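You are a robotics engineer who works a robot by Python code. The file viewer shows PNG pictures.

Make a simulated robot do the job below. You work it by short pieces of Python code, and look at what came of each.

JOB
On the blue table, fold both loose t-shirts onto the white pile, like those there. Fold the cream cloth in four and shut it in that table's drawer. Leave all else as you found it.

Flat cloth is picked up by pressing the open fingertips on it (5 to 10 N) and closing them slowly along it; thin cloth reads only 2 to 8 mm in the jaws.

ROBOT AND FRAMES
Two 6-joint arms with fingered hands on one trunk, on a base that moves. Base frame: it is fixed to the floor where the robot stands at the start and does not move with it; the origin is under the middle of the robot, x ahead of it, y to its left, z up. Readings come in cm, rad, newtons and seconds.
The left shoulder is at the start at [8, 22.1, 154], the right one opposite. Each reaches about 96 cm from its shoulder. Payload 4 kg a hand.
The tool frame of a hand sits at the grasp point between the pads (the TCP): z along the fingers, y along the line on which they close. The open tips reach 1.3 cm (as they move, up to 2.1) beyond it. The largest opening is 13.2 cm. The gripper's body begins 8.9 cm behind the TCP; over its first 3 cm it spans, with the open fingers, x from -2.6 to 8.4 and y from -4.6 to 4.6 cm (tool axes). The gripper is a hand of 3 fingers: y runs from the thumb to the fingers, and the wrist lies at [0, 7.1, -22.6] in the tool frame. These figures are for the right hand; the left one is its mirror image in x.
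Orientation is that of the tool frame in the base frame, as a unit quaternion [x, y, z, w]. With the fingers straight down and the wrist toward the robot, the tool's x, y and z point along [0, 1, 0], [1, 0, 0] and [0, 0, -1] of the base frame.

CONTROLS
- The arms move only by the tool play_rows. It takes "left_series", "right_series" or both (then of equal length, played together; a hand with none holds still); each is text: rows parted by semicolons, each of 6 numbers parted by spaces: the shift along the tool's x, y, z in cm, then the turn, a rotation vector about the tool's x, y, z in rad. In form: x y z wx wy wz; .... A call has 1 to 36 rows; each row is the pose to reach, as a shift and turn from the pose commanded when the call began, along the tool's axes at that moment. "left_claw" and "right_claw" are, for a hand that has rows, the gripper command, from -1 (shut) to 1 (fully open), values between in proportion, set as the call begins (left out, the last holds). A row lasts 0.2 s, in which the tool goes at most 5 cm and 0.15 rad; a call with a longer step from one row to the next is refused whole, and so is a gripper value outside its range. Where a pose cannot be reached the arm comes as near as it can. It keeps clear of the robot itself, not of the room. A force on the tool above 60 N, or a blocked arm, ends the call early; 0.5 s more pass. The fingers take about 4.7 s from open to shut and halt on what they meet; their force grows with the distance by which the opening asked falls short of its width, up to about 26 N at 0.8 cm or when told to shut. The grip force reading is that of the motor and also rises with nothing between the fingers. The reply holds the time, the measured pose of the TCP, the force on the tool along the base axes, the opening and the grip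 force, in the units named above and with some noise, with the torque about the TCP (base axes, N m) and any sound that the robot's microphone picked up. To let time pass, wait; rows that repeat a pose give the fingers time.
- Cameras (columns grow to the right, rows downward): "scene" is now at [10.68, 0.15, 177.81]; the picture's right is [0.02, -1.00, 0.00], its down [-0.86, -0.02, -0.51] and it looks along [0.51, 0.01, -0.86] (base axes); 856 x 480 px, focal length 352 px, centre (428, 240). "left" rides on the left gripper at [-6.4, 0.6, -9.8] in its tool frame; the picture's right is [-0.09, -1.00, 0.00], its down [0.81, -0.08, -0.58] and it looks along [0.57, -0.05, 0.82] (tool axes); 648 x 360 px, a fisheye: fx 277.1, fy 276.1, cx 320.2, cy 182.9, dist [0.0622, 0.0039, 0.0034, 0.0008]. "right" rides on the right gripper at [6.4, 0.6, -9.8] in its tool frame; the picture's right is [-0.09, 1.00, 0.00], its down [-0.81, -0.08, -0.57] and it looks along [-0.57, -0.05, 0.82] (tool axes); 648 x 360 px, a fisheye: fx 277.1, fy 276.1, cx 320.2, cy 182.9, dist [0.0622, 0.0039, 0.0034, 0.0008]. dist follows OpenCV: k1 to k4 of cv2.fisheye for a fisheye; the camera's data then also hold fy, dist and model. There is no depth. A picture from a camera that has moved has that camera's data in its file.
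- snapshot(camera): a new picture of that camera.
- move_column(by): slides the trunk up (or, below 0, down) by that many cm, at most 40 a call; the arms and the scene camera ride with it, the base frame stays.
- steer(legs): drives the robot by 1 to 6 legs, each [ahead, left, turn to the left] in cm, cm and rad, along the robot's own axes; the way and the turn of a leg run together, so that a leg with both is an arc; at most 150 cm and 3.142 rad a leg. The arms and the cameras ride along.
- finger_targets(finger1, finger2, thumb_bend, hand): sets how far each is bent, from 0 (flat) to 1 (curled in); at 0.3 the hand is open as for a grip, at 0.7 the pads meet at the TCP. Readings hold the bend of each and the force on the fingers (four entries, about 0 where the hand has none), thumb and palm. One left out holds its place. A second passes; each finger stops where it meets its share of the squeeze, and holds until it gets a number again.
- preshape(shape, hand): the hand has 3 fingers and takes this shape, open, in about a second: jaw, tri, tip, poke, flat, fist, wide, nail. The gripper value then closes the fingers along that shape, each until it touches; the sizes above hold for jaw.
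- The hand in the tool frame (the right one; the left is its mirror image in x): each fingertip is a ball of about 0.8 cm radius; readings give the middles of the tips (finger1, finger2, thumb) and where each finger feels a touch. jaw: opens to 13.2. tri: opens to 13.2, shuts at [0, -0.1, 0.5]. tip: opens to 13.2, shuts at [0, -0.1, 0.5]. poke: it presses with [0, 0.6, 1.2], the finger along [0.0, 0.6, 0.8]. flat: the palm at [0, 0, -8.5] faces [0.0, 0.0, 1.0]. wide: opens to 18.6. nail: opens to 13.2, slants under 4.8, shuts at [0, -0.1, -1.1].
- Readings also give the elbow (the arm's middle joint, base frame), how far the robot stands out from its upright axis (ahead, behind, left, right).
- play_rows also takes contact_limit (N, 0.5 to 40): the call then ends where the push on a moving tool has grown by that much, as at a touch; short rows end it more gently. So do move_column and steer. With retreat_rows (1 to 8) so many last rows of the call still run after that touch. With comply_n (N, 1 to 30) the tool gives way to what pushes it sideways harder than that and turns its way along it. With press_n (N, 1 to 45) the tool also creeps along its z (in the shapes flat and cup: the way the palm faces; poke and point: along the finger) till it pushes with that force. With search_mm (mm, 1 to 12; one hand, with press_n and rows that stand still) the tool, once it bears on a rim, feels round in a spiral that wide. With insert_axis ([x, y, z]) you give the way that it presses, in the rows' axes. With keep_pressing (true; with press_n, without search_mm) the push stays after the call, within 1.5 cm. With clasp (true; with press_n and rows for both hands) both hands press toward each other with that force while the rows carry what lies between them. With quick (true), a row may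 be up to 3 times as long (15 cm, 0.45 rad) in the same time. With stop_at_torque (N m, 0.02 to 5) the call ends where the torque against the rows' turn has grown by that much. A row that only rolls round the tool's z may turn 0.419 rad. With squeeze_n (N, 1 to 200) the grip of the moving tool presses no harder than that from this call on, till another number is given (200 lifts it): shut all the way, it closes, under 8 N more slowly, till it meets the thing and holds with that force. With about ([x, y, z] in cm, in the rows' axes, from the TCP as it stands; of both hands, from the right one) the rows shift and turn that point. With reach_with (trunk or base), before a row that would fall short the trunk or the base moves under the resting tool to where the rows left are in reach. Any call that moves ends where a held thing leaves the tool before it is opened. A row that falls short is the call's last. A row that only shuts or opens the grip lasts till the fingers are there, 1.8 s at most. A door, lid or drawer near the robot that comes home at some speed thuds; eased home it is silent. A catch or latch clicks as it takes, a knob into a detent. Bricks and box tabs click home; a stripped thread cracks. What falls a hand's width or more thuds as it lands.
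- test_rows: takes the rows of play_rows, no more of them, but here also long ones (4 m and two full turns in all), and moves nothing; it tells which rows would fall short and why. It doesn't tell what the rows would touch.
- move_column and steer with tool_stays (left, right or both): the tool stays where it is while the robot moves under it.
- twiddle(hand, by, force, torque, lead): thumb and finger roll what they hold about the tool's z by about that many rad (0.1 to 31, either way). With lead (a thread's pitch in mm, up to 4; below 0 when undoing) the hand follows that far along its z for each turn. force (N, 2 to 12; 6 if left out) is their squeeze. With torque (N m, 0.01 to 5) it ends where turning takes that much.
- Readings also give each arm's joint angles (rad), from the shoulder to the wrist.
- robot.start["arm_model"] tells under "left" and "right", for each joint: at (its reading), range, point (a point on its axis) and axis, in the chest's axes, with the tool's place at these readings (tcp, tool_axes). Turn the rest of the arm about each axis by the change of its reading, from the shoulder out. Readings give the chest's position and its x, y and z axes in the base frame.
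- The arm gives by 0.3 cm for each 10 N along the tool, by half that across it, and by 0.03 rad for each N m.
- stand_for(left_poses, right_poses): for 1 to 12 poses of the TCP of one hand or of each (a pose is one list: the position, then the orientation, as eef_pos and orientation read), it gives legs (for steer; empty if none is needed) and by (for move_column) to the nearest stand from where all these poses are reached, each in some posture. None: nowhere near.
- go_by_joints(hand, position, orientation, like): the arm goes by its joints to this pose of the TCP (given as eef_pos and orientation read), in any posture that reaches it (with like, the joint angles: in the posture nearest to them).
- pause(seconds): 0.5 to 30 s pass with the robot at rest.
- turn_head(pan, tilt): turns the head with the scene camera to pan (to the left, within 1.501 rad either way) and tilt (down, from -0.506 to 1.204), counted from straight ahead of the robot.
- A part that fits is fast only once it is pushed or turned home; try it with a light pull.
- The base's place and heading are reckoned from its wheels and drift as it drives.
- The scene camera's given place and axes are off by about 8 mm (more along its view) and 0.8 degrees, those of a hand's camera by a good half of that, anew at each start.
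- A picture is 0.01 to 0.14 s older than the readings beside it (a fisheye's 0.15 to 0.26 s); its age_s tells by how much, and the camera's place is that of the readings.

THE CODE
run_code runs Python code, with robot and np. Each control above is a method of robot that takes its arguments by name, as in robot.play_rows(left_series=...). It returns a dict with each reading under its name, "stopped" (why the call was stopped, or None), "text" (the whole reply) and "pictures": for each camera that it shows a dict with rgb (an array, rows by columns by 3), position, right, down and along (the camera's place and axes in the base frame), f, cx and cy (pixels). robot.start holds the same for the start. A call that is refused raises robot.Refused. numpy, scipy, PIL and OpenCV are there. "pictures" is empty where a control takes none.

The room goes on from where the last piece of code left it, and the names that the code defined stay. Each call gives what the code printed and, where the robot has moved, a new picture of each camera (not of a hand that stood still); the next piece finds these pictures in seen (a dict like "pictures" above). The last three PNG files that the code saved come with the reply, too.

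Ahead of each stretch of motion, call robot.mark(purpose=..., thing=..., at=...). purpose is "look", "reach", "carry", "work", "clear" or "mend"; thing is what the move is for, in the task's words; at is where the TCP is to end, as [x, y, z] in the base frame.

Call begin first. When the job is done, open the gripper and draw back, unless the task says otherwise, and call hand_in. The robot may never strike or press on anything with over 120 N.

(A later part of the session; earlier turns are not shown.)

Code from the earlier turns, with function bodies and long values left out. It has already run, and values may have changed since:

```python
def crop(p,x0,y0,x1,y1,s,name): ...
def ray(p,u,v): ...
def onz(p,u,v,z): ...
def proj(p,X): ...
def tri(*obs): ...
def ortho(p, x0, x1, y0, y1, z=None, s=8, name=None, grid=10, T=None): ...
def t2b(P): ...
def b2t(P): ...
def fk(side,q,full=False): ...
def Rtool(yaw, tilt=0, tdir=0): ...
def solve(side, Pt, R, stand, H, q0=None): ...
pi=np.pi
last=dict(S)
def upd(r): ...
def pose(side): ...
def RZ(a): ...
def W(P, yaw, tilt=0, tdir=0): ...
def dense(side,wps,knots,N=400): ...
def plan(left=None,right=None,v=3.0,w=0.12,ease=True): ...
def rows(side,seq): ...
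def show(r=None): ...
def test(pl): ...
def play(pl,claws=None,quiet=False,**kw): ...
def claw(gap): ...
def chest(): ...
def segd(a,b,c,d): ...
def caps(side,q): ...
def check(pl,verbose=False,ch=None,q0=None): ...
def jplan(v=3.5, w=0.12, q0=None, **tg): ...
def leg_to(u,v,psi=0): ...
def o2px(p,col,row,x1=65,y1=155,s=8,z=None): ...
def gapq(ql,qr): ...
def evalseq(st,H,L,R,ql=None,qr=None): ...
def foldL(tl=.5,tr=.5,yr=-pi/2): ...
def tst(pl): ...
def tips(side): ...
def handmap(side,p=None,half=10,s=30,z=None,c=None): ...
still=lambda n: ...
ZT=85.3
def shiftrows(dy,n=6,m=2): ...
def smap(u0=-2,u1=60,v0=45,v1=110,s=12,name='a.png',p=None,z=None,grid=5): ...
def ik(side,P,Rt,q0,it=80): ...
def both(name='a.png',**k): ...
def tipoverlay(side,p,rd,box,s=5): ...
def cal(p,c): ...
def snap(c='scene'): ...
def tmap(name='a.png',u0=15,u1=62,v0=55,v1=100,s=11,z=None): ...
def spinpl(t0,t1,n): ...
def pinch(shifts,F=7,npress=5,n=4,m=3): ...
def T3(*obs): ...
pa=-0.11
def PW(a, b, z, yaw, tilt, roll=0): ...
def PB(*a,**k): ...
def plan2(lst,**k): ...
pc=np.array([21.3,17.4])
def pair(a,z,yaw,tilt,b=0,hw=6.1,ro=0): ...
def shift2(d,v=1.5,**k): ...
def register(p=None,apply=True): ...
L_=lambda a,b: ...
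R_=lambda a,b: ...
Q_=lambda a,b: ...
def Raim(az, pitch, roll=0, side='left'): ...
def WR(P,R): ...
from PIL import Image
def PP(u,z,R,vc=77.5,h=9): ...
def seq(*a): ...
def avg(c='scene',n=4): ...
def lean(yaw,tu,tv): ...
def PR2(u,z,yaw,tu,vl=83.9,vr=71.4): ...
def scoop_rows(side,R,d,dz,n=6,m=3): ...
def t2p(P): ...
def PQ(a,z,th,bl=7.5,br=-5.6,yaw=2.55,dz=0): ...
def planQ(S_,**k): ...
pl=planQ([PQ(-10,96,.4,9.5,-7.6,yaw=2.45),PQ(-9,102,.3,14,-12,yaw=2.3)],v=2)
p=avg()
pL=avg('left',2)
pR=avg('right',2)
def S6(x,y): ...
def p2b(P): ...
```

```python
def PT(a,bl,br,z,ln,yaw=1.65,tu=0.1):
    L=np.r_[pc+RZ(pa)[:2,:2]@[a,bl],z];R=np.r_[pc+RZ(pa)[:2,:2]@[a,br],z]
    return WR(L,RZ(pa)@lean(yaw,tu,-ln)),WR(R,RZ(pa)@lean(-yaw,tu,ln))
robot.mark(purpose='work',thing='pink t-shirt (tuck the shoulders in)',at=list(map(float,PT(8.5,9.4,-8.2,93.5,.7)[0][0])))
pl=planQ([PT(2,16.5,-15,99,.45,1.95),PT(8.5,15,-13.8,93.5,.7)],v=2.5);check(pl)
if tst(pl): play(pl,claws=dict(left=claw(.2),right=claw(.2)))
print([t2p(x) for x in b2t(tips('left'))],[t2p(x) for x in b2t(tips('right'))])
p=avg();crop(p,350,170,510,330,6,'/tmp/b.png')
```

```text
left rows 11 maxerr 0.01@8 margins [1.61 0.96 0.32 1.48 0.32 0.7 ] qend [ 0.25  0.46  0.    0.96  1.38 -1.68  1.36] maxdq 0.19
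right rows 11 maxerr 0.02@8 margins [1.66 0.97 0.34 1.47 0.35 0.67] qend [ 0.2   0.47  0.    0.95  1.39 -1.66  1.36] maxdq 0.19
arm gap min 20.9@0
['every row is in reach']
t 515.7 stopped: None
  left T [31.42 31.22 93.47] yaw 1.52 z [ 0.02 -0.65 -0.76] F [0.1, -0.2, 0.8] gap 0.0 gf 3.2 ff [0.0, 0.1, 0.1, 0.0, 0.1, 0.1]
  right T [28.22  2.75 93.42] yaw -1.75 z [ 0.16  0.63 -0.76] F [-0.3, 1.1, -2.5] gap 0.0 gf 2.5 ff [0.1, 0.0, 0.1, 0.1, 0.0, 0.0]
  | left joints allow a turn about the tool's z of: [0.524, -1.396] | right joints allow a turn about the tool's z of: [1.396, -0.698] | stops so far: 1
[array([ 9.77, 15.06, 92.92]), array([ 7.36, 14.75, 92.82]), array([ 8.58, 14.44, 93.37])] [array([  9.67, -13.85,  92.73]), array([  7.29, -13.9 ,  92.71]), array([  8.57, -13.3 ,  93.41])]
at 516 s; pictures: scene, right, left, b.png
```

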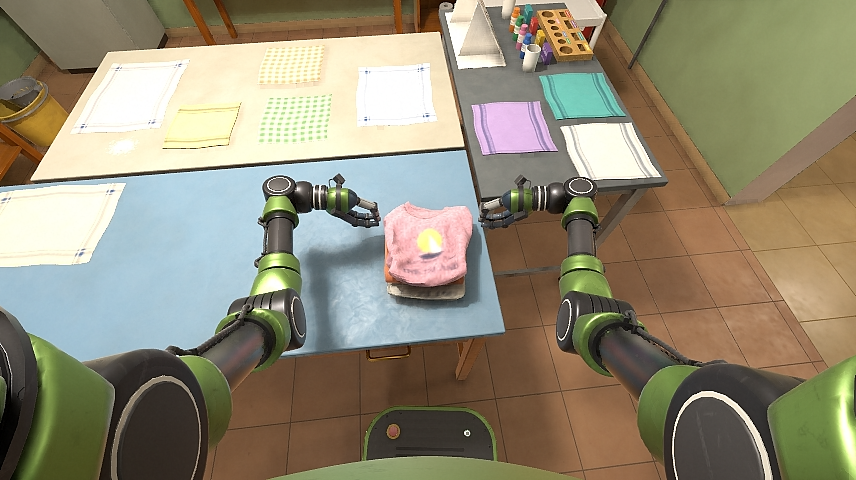

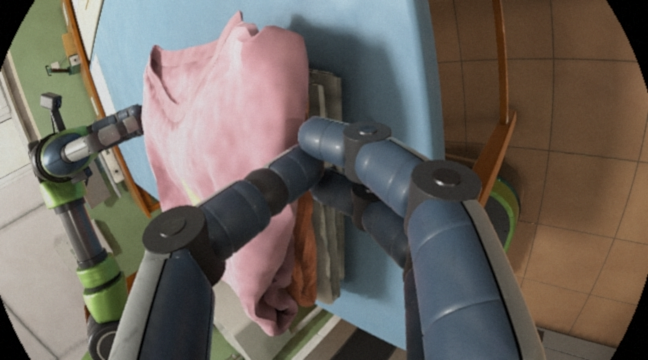

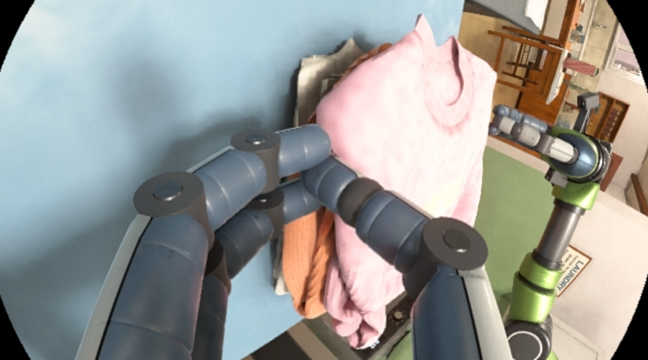

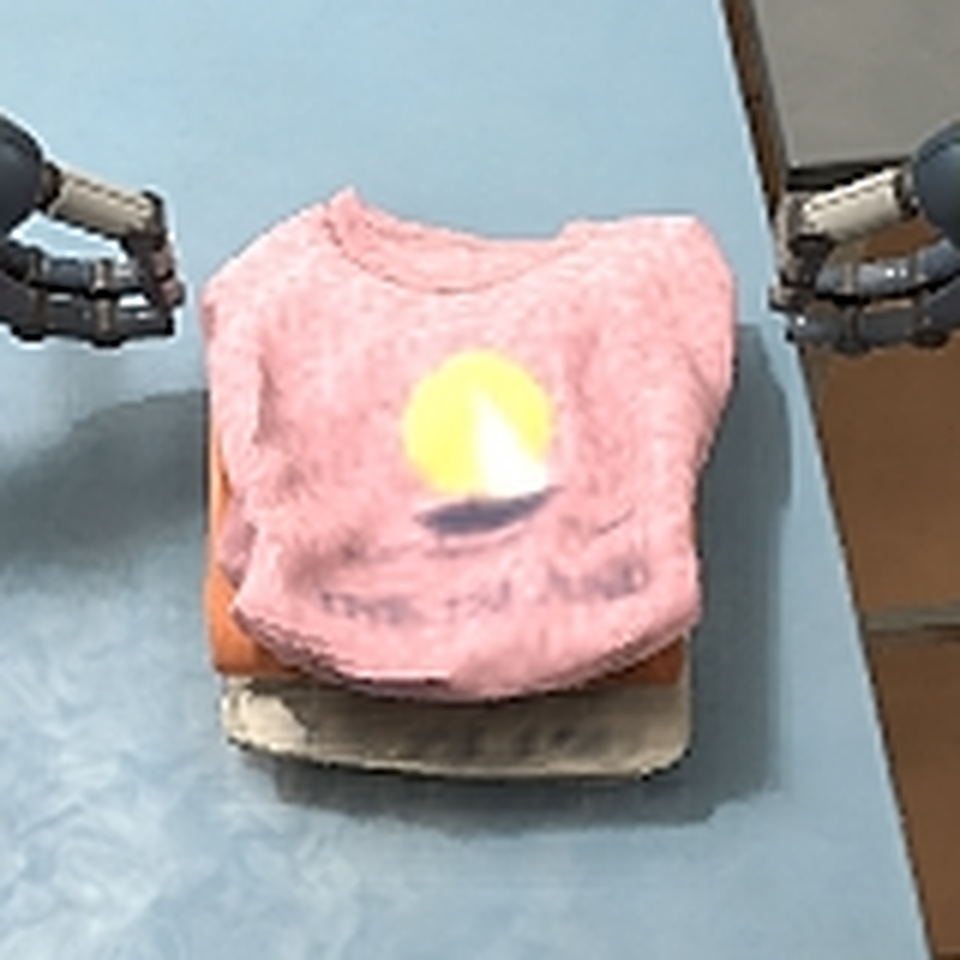

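```python
pL=avg('left',2);pR=avg('right',2)
for nm,obs in [('collar L',[S6(348,190),(pL,421,15),(pR,155,46)]),('collar R',[S6(575,220),(pL,453,37),(pR,239,13)]),('roll L',[S6(203,300),(pL,317,108)]),('roll R',[S6(722,250),(pR,302,38)]),('roll R2',[S6(735,330),(pR,307,110)]),('sh R',[S6(695,216),(pR,268,26),(pL,495,72)])]:
    X,res=tri(*obs);print(nm,t2p(b2t(X)),np.round(res,2))
```

```text
collar L [15.98  6.16 91.4 ] [0.45 0.26 0.23]
collar R [16.09 -4.56 88.88] [0.38 0.27 0.12]
roll L [10.14 12.44 90.31] [0.14 0.14]
roll R [ 13.47 -11.14  89.91] [0.23 0.23]
roll R2 [  9.38 -11.2   90.02] [0.66 0.66]
sh R [ 14.22 -10.22  91.81] [0.51 0.43 0.51]
at 516 s; pictures: none, as the robot has not moved
```

```python
pl=planQ([PT(9.3,14.3,-13.1,91.7,.75),PT(9,12.2,-11,91.8,.8),PT(8.4,10.5,-9.3,92.9,.8),PT(7.8,9.0,-7.8,93.8,.8)],v=1.1);check(pl)
if tst(pl):
    play(pl,contact_limit=10)
    p=avg(n=2);crop(p,350,170,510,330,5,'/tmp/a.png')
    robot.mark(purpose='clear',thing='pink t-shirt',at=list(map(float,PT(7,17,-16,98,.6)[0][0])))
    play(planQ([PT(7.8,13.5,-12.3,94.2,.8),PT(6,17,-15.5,99,.55,1.8)],v=2))
p=avg();crop(p,350,170,510,330,6,'/tmp/b.png')
```

```text
left rows 10 maxerr 0.02@8 margins [1.61 1.57 0.73 1.37 0.32 1.63] qend [ 0.17  0.42  0.    0.99  1.5  -1.62  1.37] maxdq 0.09
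right rows 10 maxerr 0.02@8 margins [1.66 1.58 0.71 1.36 0.35 1.64] qend [ 0.12  0.43  0.    0.97  1.5  -1.59  1.36] maxdq 0.09
arm gap min 10.8@9
['every row is in reach']
t 519.6 stopped: None
  left T [30.11 25.58 93.77] yaw 1.52 z [ 0.01 -0.72 -0.69] F [0.1, 0.0, 1.2] gap 0.0 gf 25.3 ff [0.1, 0.0, 0.0, 0.0, 0.0, 0.0]
  right T [28.26  8.76 93.81] yaw -1.74 z [ 0.16  0.7  -0.7 ] F [-0.6, 1.1, -3.1] gap 0.0 gf 26.0 ff [0.0, 0.0, 0.0, 0.1, 0.0, 0.0]
  | left joints allow a turn about the tool's z of: [0.698, -1.396] | right joints allow a turn about the tool's z of: [1.396, -0.873] | stops so far: 1
t 522.0 stopped: None
  left T [29.02 33.58 98.98] yaw 1.70 z [ 0.04 -0.53 -0.85] F [0.3, -0.4, 1.0] gap 0.0 gf 2.7 ff [0.0, 0.0, 0.0, 0.0, 0.0, 0.0]
  right T [25.51  1.36 98.93] yaw -1.92 z [ 0.15  0.51 -0.85] F [-0.3, 1.4, -2.8] gap 0.0 gf 3.0 ff [0.0, 0.1, 0.0, 0.0, 0.0, 0.0]
  | left joints allow a turn about the tool's z of: [0.524, -1.222] | right joints allow a turn about the tool's z of: [1.047, -0.524] | stops so far: 1
at 522 s; pictures: scene, right, left, a.png, b.png
```

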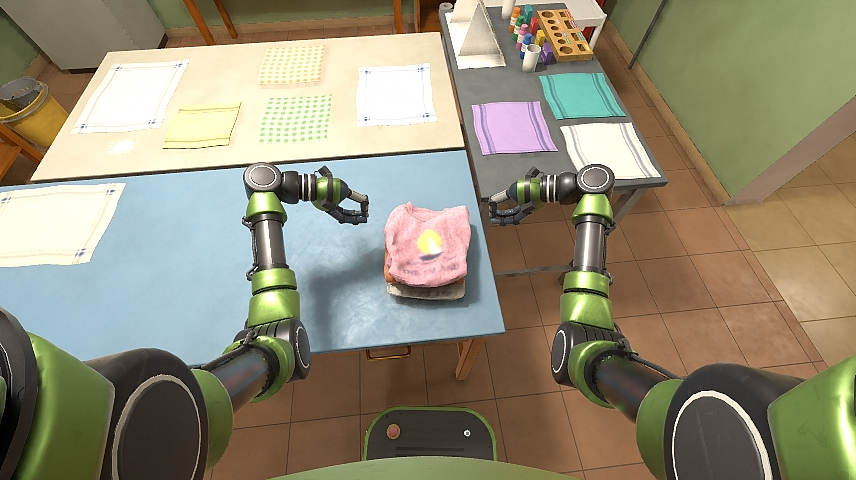

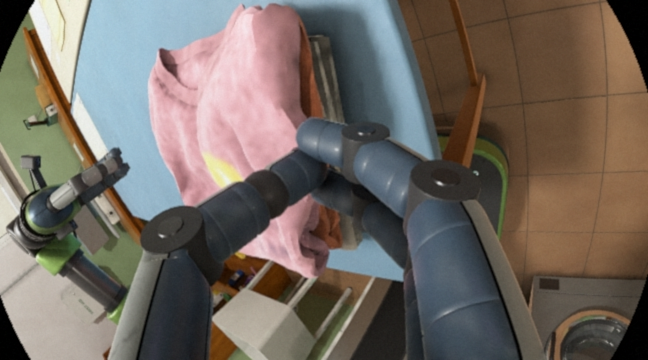

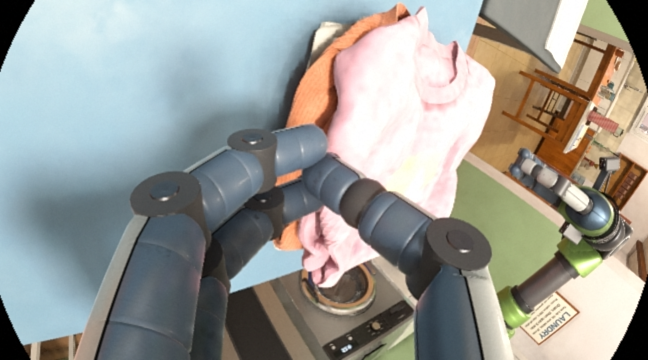

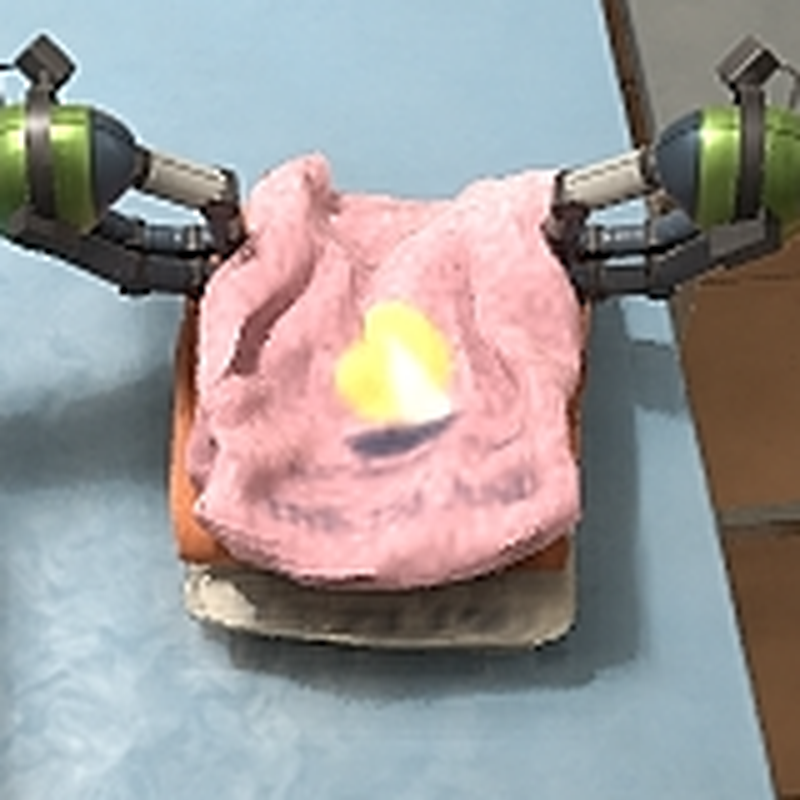

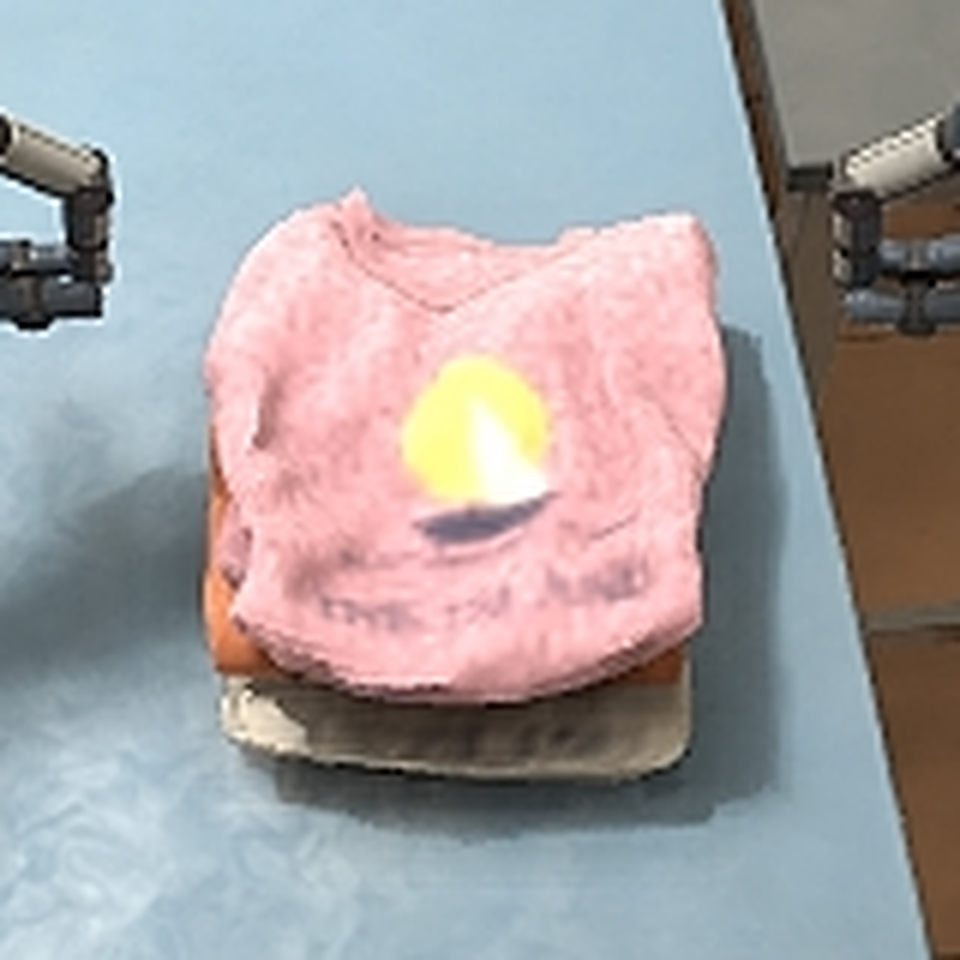

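```python
crop(p,340,325,440,380,9,'/tmp/b.png')
qr=np.array(last['right_joint angles']);Hc=chest()[0][2];print(Hc,qr)
for stv in (45,50):
 for P in [(-10,28.5,80),(-2.5,28.5,77),(-18,28.5,77),(-31,28.5,77)]:
  for ln in(.9,1.1,1.3):
    q,e=solve('right',P,Rtool(0,ln,0),(-66,stv,0),Hc,[0,0,0,1.3,0,-1,0]);print(stv,P,ln,round(e,2),q)
```

```text
146.47 [ 0.21  0.31  0.    1.44  1.27 -1.64  1.76]
45 (-10, 28.5, 80) 0.9 0.02 [-0.16 -0.04  0.    1.44 -0.03 -1.21  0.17]
45 (-10, 28.5, 80) 1.1 0.0 [-0.18 -0.11  0.    1.42 -0.09 -0.92  0.21]
45 (-10, 28.5, 80) 1.3 0.01 [-0.19 -0.14  0.    1.34 -0.19 -0.61  0.32]
45 (-2.5, 28.5, 77) 0.9 0.0 [-0.13  0.21  0.    1.05 -0.03 -1.06  0.14]
45 (-2.5, 28.5, 77) 1.1 0.0 [-0.14  0.14  0.    1.04 -0.08 -0.79  0.19]
45 (-2.5, 28.5, 77) 1.3 0.01 [-0.15  0.12  0.    0.94 -0.19 -0.48  0.3 ]
45 (-18, 28.5, 77) 0.9 0.01 [-0.2  -0.22  0.    1.53 -0.04 -1.11  0.22]
45 (-18, 28.5, 77) 1.1 0.0 [-0.23 -0.27  0.    1.48 -0.12 -0.82  0.3 ]
45 (-18, 28.5, 77) 1.3 0.01 [-0.27 -0.29  0.    1.36 -0.31 -0.51  0.49]
45 (-31, 28.5, 77) 0.9 0.01 [-0.38 -0.53  0.    1.74 -0.09 -1.02  0.42]
45 (-31, 28.5, 77) 1.1 0.01 [-0.49 -0.56  0.    1.65 -0.27 -0.75  0.66]
45 (-31, 28.5, 77) 1.3 0.01 [-0.65 -0.55  0.    1.51 -0.68 -0.57  1.16]
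50 (-10, 28.5, 80) 0.9 0.0 [-0.02 -0.05  0.    1.46 -0.   -1.21  0.02]
50 (-10, 28.5, 80) 1.1 0.01 [-0.02 -0.12  0.    1.44 -0.01 -0.91  0.02]
50 (-10, 28.5, 80) 1.3 0.01 [-0.02 -0.15  0.    1.35 -0.02 -0.6   0.03]
50 (-2.5, 28.5, 77) 0.9 0.0 [-0.01  0.2   0.    1.07 -0.   -1.06  0.02]
50 (-2.5, 28.5, 77) 1.1 0.0 [-0.02  0.13  0.    1.06 -0.01 -0.79  0.02]
50 (-2.5, 28.5, 77) 1.3 0.01 [-0.02  0.11  0.    0.96 -0.02 -0.47  0.03]
50 (-18, 28.5, 77) 0.9 0.0 [-0.02 -0.23  0.    1.54 -0.   -1.11  0.02]
50 (-18, 28.5, 77) 1.1 0.01 [-0.02 -0.29  0.    1.49 -0.01 -0.8   0.03]
50 (-18, 28.5, 77) 1.3 0.02 [-0.03 -0.31  0.    1.38 -0.03 -0.47  0.05]
50 (-31, 28.5, 77) 0.9 0.02 [-0.04 -0.55  0.    1.75 -0.01 -1.    0.04]
50 (-31, 28.5, 77) 1.1 0.02 [-0.05 -0.59  0.    1.66 -0.03 -0.67  0.08]
50 (-31, 28.5, 77) 1.3 0.02 [-0.08 -0.59  0.    1.52 -0.13 -0.34  0.18]
at 522 s; pictures: b.png
```

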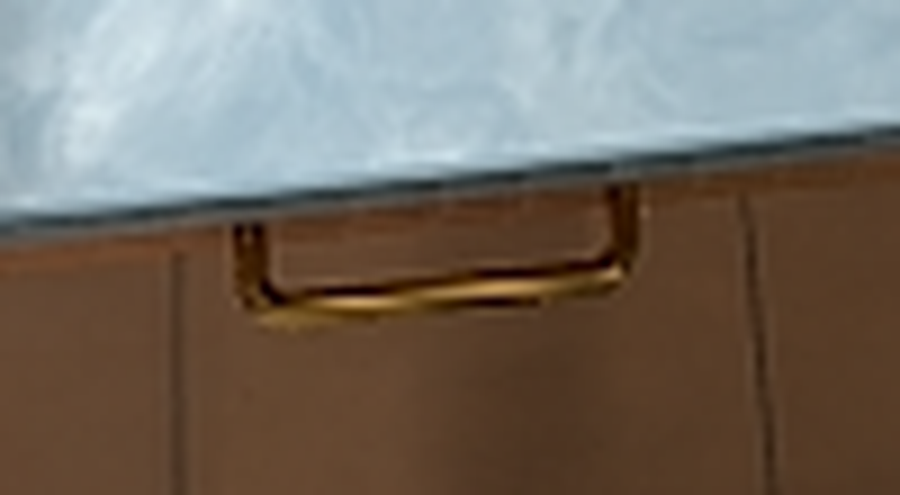

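```python
robot.mark(purpose='reach',thing='drawer handle',at=list(map(float,t2b([-2.3,28.5,77]))))
Rh=Rtool(0,1.05,0)
pl=plan(right=[WR((23,-1,103),RZ(pa)@lean(-1.2,.45,.3)),WR((22,-3,104),RZ(pa)@Rh)],left=[WR((26,36,102),RZ(pa)@lean(1.8,.15,-.3)),WR((21,39,103),RZ(pa)@lean(1.9,.25,0))],v=3.5,w=.14);check(pl)
if tst(pl):
    play(pl,claws=dict(right=claw(3.5),left=claw(3)),quiet=True)
    lg=leg_to(-66,49.5,0);print(lg)
    upd(robot.steer(legs=[lg]));show()
    register();show()
```

```text
left rows 19 maxerr 0.02@14 margins [1.6  1.18 0.45 1.61 0.27 1.09] qend [ 0.18  0.03  0.    2.11  0.74 -1.71  1.91] maxdq 0.06
right rows 19 maxerr 0.02@0 margins [1.66 1.08 0.44 1.61 0.   1.28] qend [-0.07 -0.07  0.    2.13 -0.02 -1.7   0.05] maxdq 0.11
arm gap min 26.8@0
['every row is in reach']
[-35.576384686420774, 24.076381714012555, 0.12601447714323827]
t 529.4 stopped: None
  left T [-17.27  72.03 103.04] yaw 1.91 z [ 0.25  0.   -0.97] F [0.0, -0.5, 0.3] gap 3.21 gf 0.0 ff [0.1, 0.0, 0.0, 0.0, 0.0, 0.0]
  right T [-10.72  30.43 104.09] yaw 0.02 z [ 0.87  0.02 -0.5 ] F [-2.4, -4.2, -0.8] gap 3.43 gf 0.2 ff [0.1, 0.0, 0.0, 0.1, 0.1, 0.1]
  | stops so far: 1
reg [-0.2899, 0.2986, 0.0064] n 206 51 res 0.12
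reg [0.0037, -0.0129, 0.0001] n 206 49 res 0.14
t 529.4 stopped: None
  left T [-16.52  71.85 103.04] yaw 1.90 z [ 0.25  0.   -0.97] F [0.0, -0.5, 0.3] gap 3.21 gf 0.0 ff [0.1, 0.0, 0.0, 0.0, 0.0, 0.0]
  right T [-10.24  30.21 104.09] yaw 0.02 z [ 0.87  0.01 -0.5 ] F [-2.4, -4.2, -0.8] gap 3.43 gf 0.2 ff [0.1, 0.0, 0.0, 0.1, 0.1, 0.1]
  | stops so far: 1
at 529 s; pictures: scene, right, left
```

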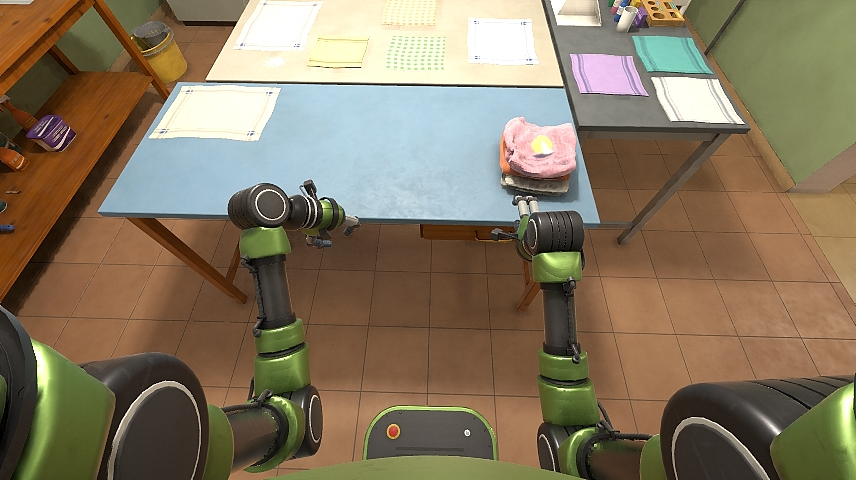

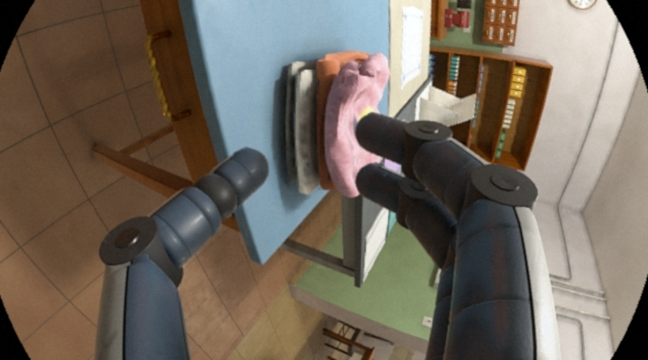

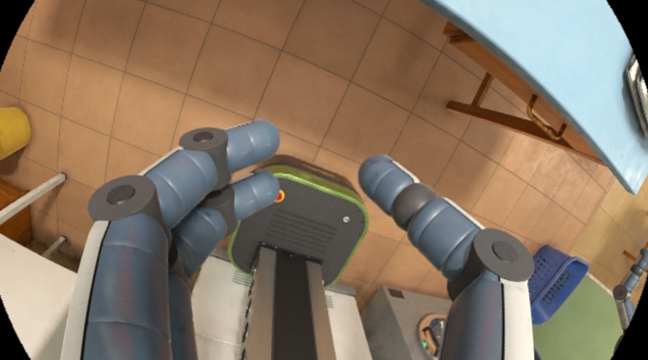

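```python
pL=avg('left',2);pR=avg('right',2);p=avg()
crop(pR,130,20,230,140,8,'/tmp/a.png');crop(pL,510,80,590,160,10,'/tmp/b.png');crop(pR,270,30,410,220,5,'/tmp/c.png')
```

```text
at 529 s; pictures: a.png, b.png, c.png
```

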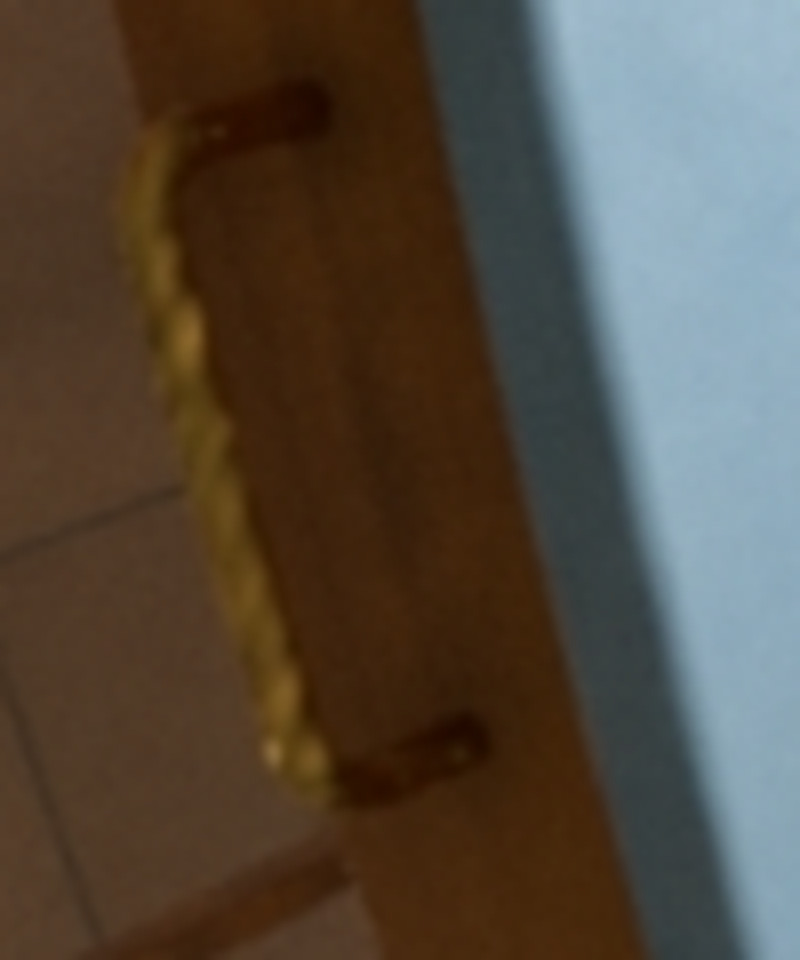

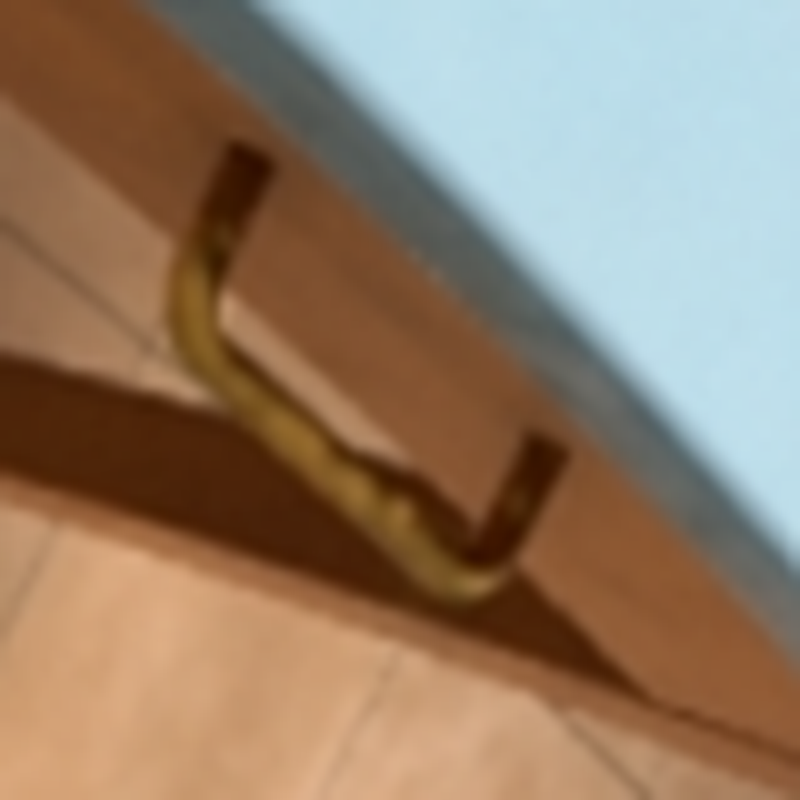

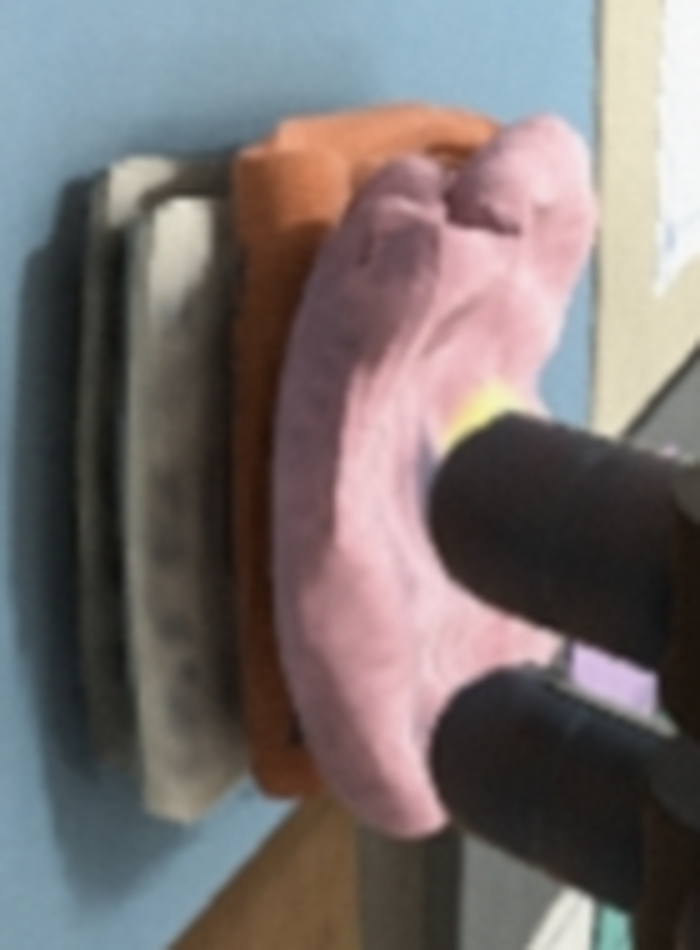

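```python
for nm,a,b in [('Lroot',(169.75,33.1),(535.2,95.5)),('Lcorner',(148.75,38.75),(528.5,113.5)),('Rcorner',(168.1,118.1),(556.2,139)),('Rroot',(189.4,111.9),(564.8,124.2))]:
    X,res=tri((pR,*a),(pL,*b));print(nm,b2t(X),np.round(res,2))
for z in (76.5,77,77.5): print(z,b2t(onz(pR,130+220/8,20+480/8,z)),b2t(onz(pL,510+320/10,80+470/10,z)))
```

```text
Lroot [ 2.88 36.49 76.08] [0.43 0.43]
Lcorner [-0.58 36.45 76.53] [0.32 0.32]
Rcorner [-0.75 26.11 76.26] [0.47 0.47]
Rroot [ 2.82 25.52 76.07] [0.49 0.49]
76.5 [-1.23 31.38 76.5 ] [-0.48 31.46 76.5 ]
77 [-1.49 31.45 77.  ] [-0.66 32.03 77.  ]
77.5 [-1.75 31.52 77.5 ] [-0.83 32.61 77.5 ]
at 529 s; pictures: none, as the robot has not moved
```

```python
pR0=pR
pl=plan(right=[WR((-12.5,30,90),Rh),WR((-9.5,30,80.5),Rh)],v=3.2);check(pl)
if tst(pl): play(pl)
pR=avg('right',2);crop(pR,100,0,500,360,2.6,'/tmp/a.png')
```

```text
right rows 10 maxerr 0.00@7 margins [1.79 0.96 0.45 2.83 0.34 2.92] qend [-0.07 -0.07  0.    1.42 -0.03 -1.01  0.09] maxdq 0.12
arm gap min 28.6@0
['every row is in reach']
t 532.0 stopped: None
  left T [-16.41  71.78 103.01] yaw 1.90 z [ 0.25  0.   -0.97] F [-0.3, -0.8, 0.3] gap 3.21 gf 0.0 ff [0.0, 0.0, 0.0, 0.1, 0.0, 0.1]
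  right T [-9.5  29.95 80.43] yaw -0.00 z [ 0.87 -0.   -0.5 ] F [-1.8, -4.0, -0.4] gap 3.43 gf 0.0 ff [0.0, 0.0, 0.0, 0.0, 0.1, 0.1]
  | right joints allow a turn about the tool's z of: [2.793, -2.967] | stops so far: 1
at 532 s; pictures: scene, right, a.png
```

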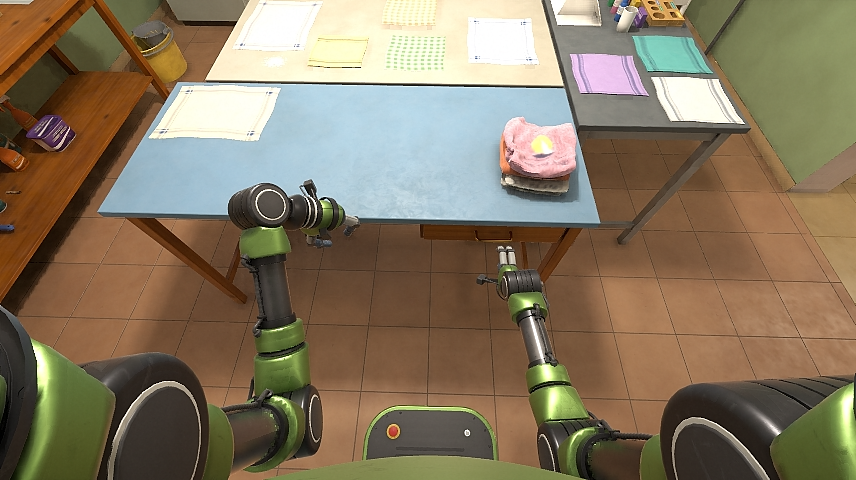

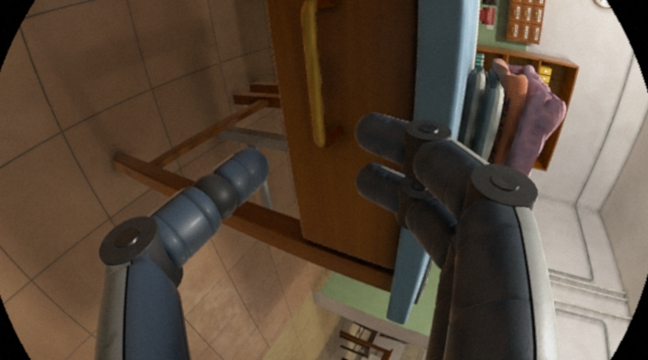

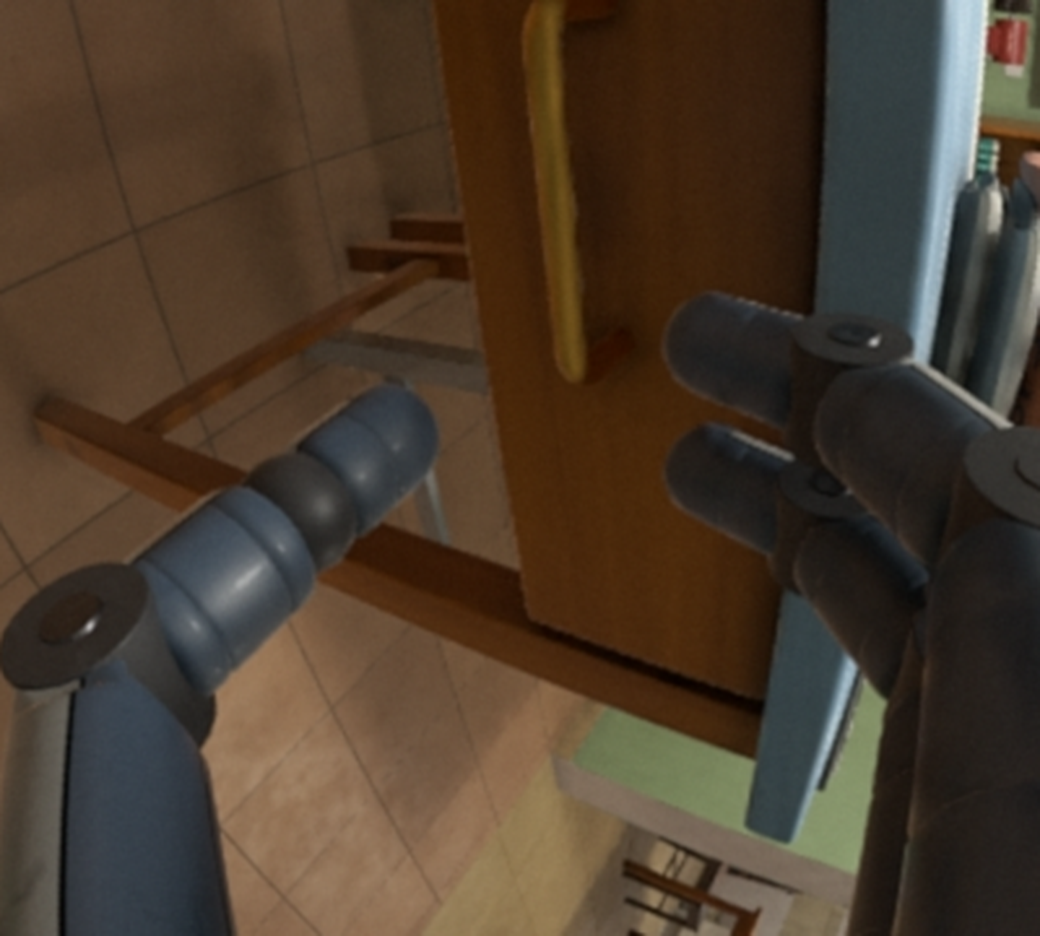

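```python
def C(x,y): return (pR,100+x/2.6,y/2.6)
for nm,a,b in [('Lroot',(169.75,33.1),C(612,0)),('Lcorner',(148.75,38.75),C(541,18)),('Rcorner',(168.1,118.1),C(571,370)),('Rroot',(189.4,111.9),C(622,342))]:
    X,res=tri((pR0,*a),b);print(nm,b2t(X),np.round(res,2))
X,res=tri((pR0,258,263),C(793,840));print('table corner',b2t(X),res)
crop(pR,440,20,600,200,5,'/tmp/c.png')
```

```text
Lroot [ 2.43 36.46 75.99] [0.09 0.09]
Lcorner [-0.29 36.26 75.3 ] [0.25 0.25]
Rcorner [-0.9  25.97 75.48] [0.05 0.05]
Rroot [ 2.59 25.4  75.44] [0.09 0.09]
table corner [-0.49  2.58 85.  ] [0.13270070468125797, 0.1327007046812531]
at 532 s; pictures: c.png
```

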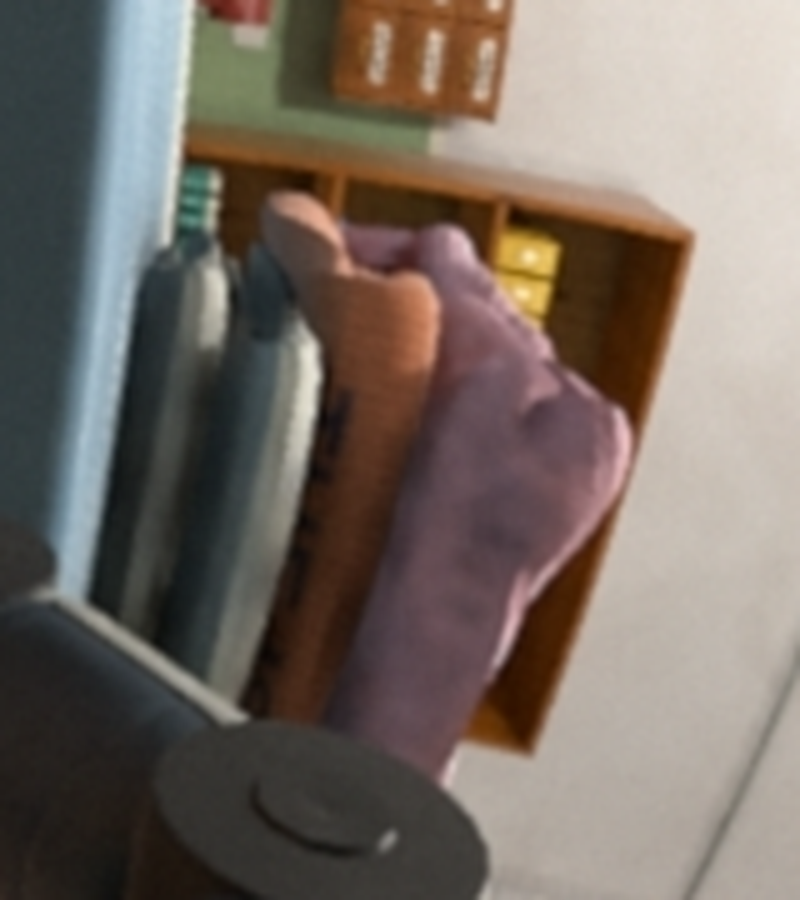

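```python
Rh=Rtool(0,1.25,0)
pl=plan(right=[WR((-4.5,31.1,76.7),Rh)],v=2.2);check(pl)
if tst(pl):
    play(pl,claws=dict(right=claw(2.6)),quiet=True)
    play(plan(right=[WR((-.55,31.1,75.4),Rh)],v=1),contact_limit=6)
print(b2t(tips('right')))
pR=avg('right',2);crop(pR,150,0,500,300,2.8,'/tmp/a.png')
```

```text
right rows 5 maxerr 0.01@2 margins [1.77 1.1  0.97 2.76 1.06 2.83] qend [-0.1   0.09  0.    1.01 -0.1  -0.55  0.17] maxdq 0.13
arm gap min 31.2@4
['every row is in reach']
t 535.8 stopped: None
  left T [-16.39  71.78 103.  ] yaw 1.90 z [ 0.25  0.   -0.97] F [-0.1, -0.8, 0.2] gap 3.21 gf 0.0 ff [0.0, 0.0, 0.0, 0.0, 0.0, 0.0]
  right T [-0.48 31.11 75.38] yaw -0.01 z [ 0.95  0.   -0.32] F [-2.8, -4.0, 0.0] gap 2.66 gf 0.1 ff [0.0, 0.0, 0.1, 0.0, 0.1, 0.1]
  | right joints allow a turn about the tool's z of: [1.047, -0.873] | stops so far: 1
[[ 0.62 32.38 77.18]
 [ 0.69 29.89 77.24]
 [-0.71 31.15 73.2 ]]
at 536 s; pictures: scene, right, a.png
```

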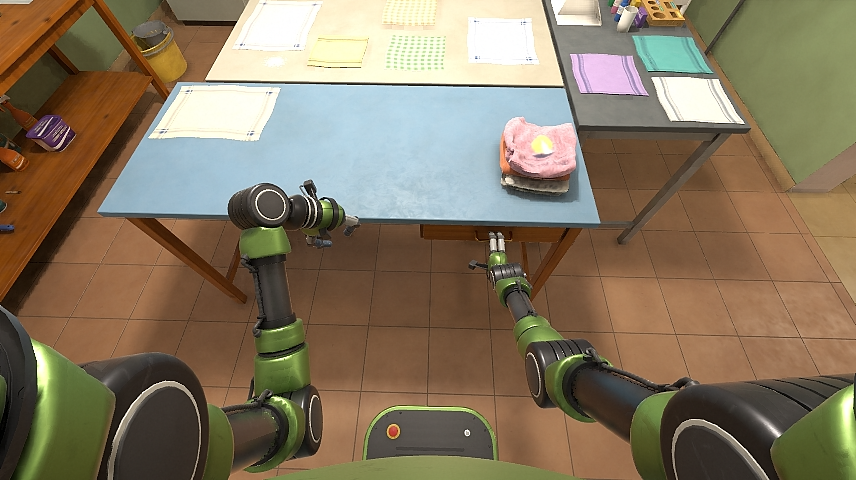

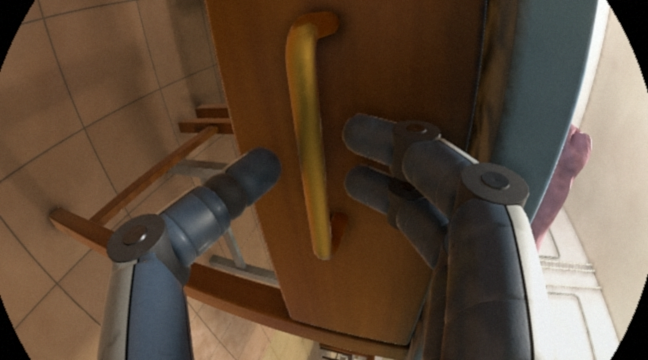

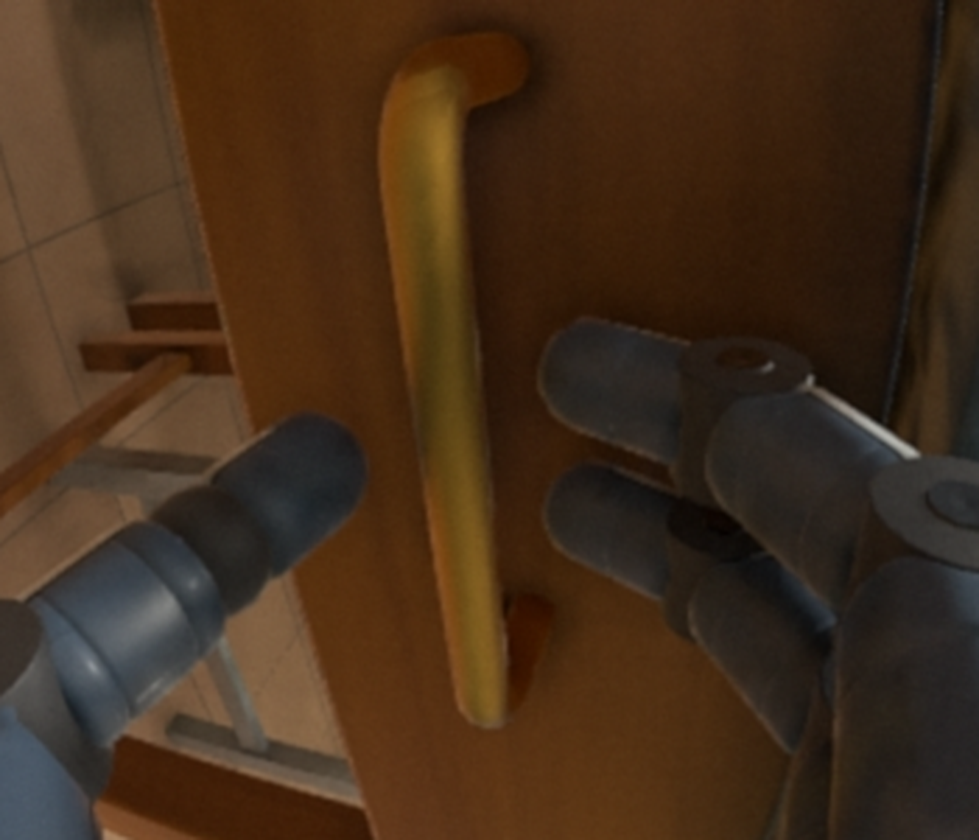

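```python
upd(robot.play_rows(right_series=still(1),right_claw=-1));show()
robot.mark(purpose='work',thing='drawer (open)',at=list(map(float,t2b([-27.5,31.1,75.4]))))
pl=plan(right=[WR((-27.5,31.1,75.4),Rh)],v=1.2);check(pl)
if tst(pl): play(pl,contact_limit=25,comply_n=5)
print(last['text'][-600:])
```

```text
t 537.6 stopped: None
  left T [-16.39  71.79 103.  ] yaw 1.90 z [ 0.25  0.   -0.97] F [-0.3, -0.9, 0.4] gap 3.21 gf 0.0 ff [0.1, 0.0, 0.0, 0.0, 0.1, 0.0]
  right T [-0.38 31.14 75.33] yaw -0.01 z [ 0.95  0.   -0.32] F [-0.2, -4.2, -0.7] gap 0.73 gf 25.7 ff [11.2, 10.6, 0.1, 0.0, 23.7, 0.0]
  | left_mean force: [-0.11, -0.69, 0.27] | right_mean force: [-1.93, -3.99, -0.24] | right_touch: [[1.1, 0.49, 0.26], [-1.18, 0.5, 0.25], [0.04, -0.48, 0.26]] | right joints allow a turn about the tool's z of: [1.047, -0.873] | stops so far: 1
right rows 25 maxerr 0.02@13 margins [1.59 0.69 0.72 2.54 1.48 2.47] qend [-0.28 -0.47  0.    1.45 -0.33 -0.47  0.53] maxdq 0.06
arm gap min 31.1@0
['every row is in reach']
t 548.9 stopped: None
  left T [-16.4   71.78 103.  ] yaw 1.90 z [ 0.25  0.   -0.97] F [-0.1, -0.7, 0.5] gap 3.21 gf 0.1 ff [0.1, 0.1, 0.0, 0.0, 0.1, 0.0]
  right T [-27.52  31.22  75.34] yaw -0.01 z [ 0.95  0.   -0.32] F [0.5, -1.3, -0.6] gap 0.75 gf 26.0 ff [11.0, 10.5, 0.0, 0.0, 25.6, 0.1]
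  | right_touch: [[1.19, 0.42, 0.28], [-1.18, 0.53, 0.24], [-0.01, -0.6, 0.24]] | right joints allow a turn about the tool's z of: [0.175, -3.142] | stops so far: 1
.23, 0.93, 0.57], [-1.27, 0.98, 0.38], [0.05, -1.08, 0.23]]
right_touch: [[1.19, 0.42, 0.28], [-1.18, 0.53, 0.24], [-0.01, -0.6, 0.24]]
right_joint angles: [-0.288, -0.468, 0.0, 1.454, -0.333, -0.475, 0.55]
right_elbow: [-5.8, -22.7, 111.3]
right joints allow a turn about the tool's z of: [0.175, -3.142]
trunk travel left (down, up): [-71.7, 12.3]
robot x, y, heading: [-4.73, 3.48, 0.144]
stands out: [56.0, 29.0, 34.0, 32.0]
chest position: [-4.46, 3.65, 146.46]
chest axes: [[0.9891, 0.1469, -0.0016], [-0.1469, 0.9892, 0.0], [0.0016, 0.0003, 1.0]]
head pan, tilt: [0.019, 1.037]
stops so far: 1
at 549 s; pictures: scene, right
```

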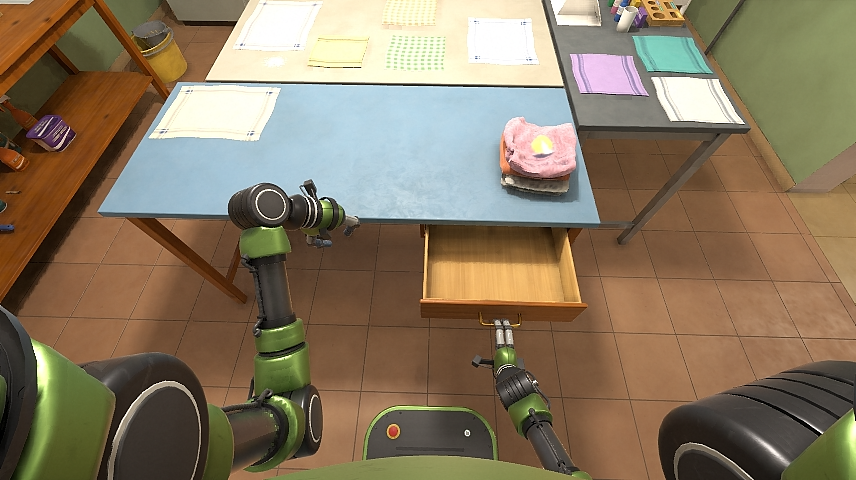

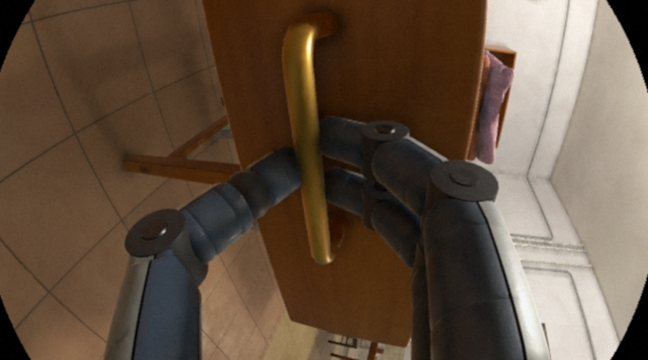

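```python
robot.mark(purpose='clear',thing='drawer handle',at=list(map(float,t2b([-22,33,103]))))
upd(robot.play_rows(right_series=still(1),right_claw=claw(2.4)))
pl=plan(right=[WR((-31,31.2,76.6),Rh),WR((-32,31.5,85),Rtool(-.2,1.1,0)),WR((-27,32,97),lean(-1,.6,0)),WR((-15,36,102),lean(-1.65,.25,0))],v=3.5,w=.14);check(pl)
if tst(pl): play(pl)
p=avg()
smap(u0=20,u1=65,v0=100,v1=152,s=16,name='/tmp/a.png',p=p,z=ZT+.2)
```

```text
right rows 18 maxerr 0.02@2 margins [1.5  0.46 0.28 2.17 0.23 1.16] qend [-0.03  0.08  0.    2.02  0.69 -1.72  1.84] maxdq 0.18
arm gap min 26.8@17
['every row is in reach']
t 554.3 stopped: None
  left T [-16.44  71.8  103.01] yaw 1.90 z [ 0.25  0.   -0.97] F [0.0, -0.5, 0.3] gap 3.21 gf 0.1 ff [0.0, 0.0, 0.0, 0.1, 0.0, 0.0]
  right T [-14.91  35.94 101.97] yaw -1.65 z [ 0.24 -0.   -0.97] F [-1.0, -0.8, -1.0] gap 2.6 gf 0.0 ff [0.0, 0.0, 0.0, 0.1, 0.0, 0.0]
  | right joints allow a turn about the tool's z of: [1.047, -0.349] | stops so far: 1
at 554 s; pictures: scene, right, a.png
```

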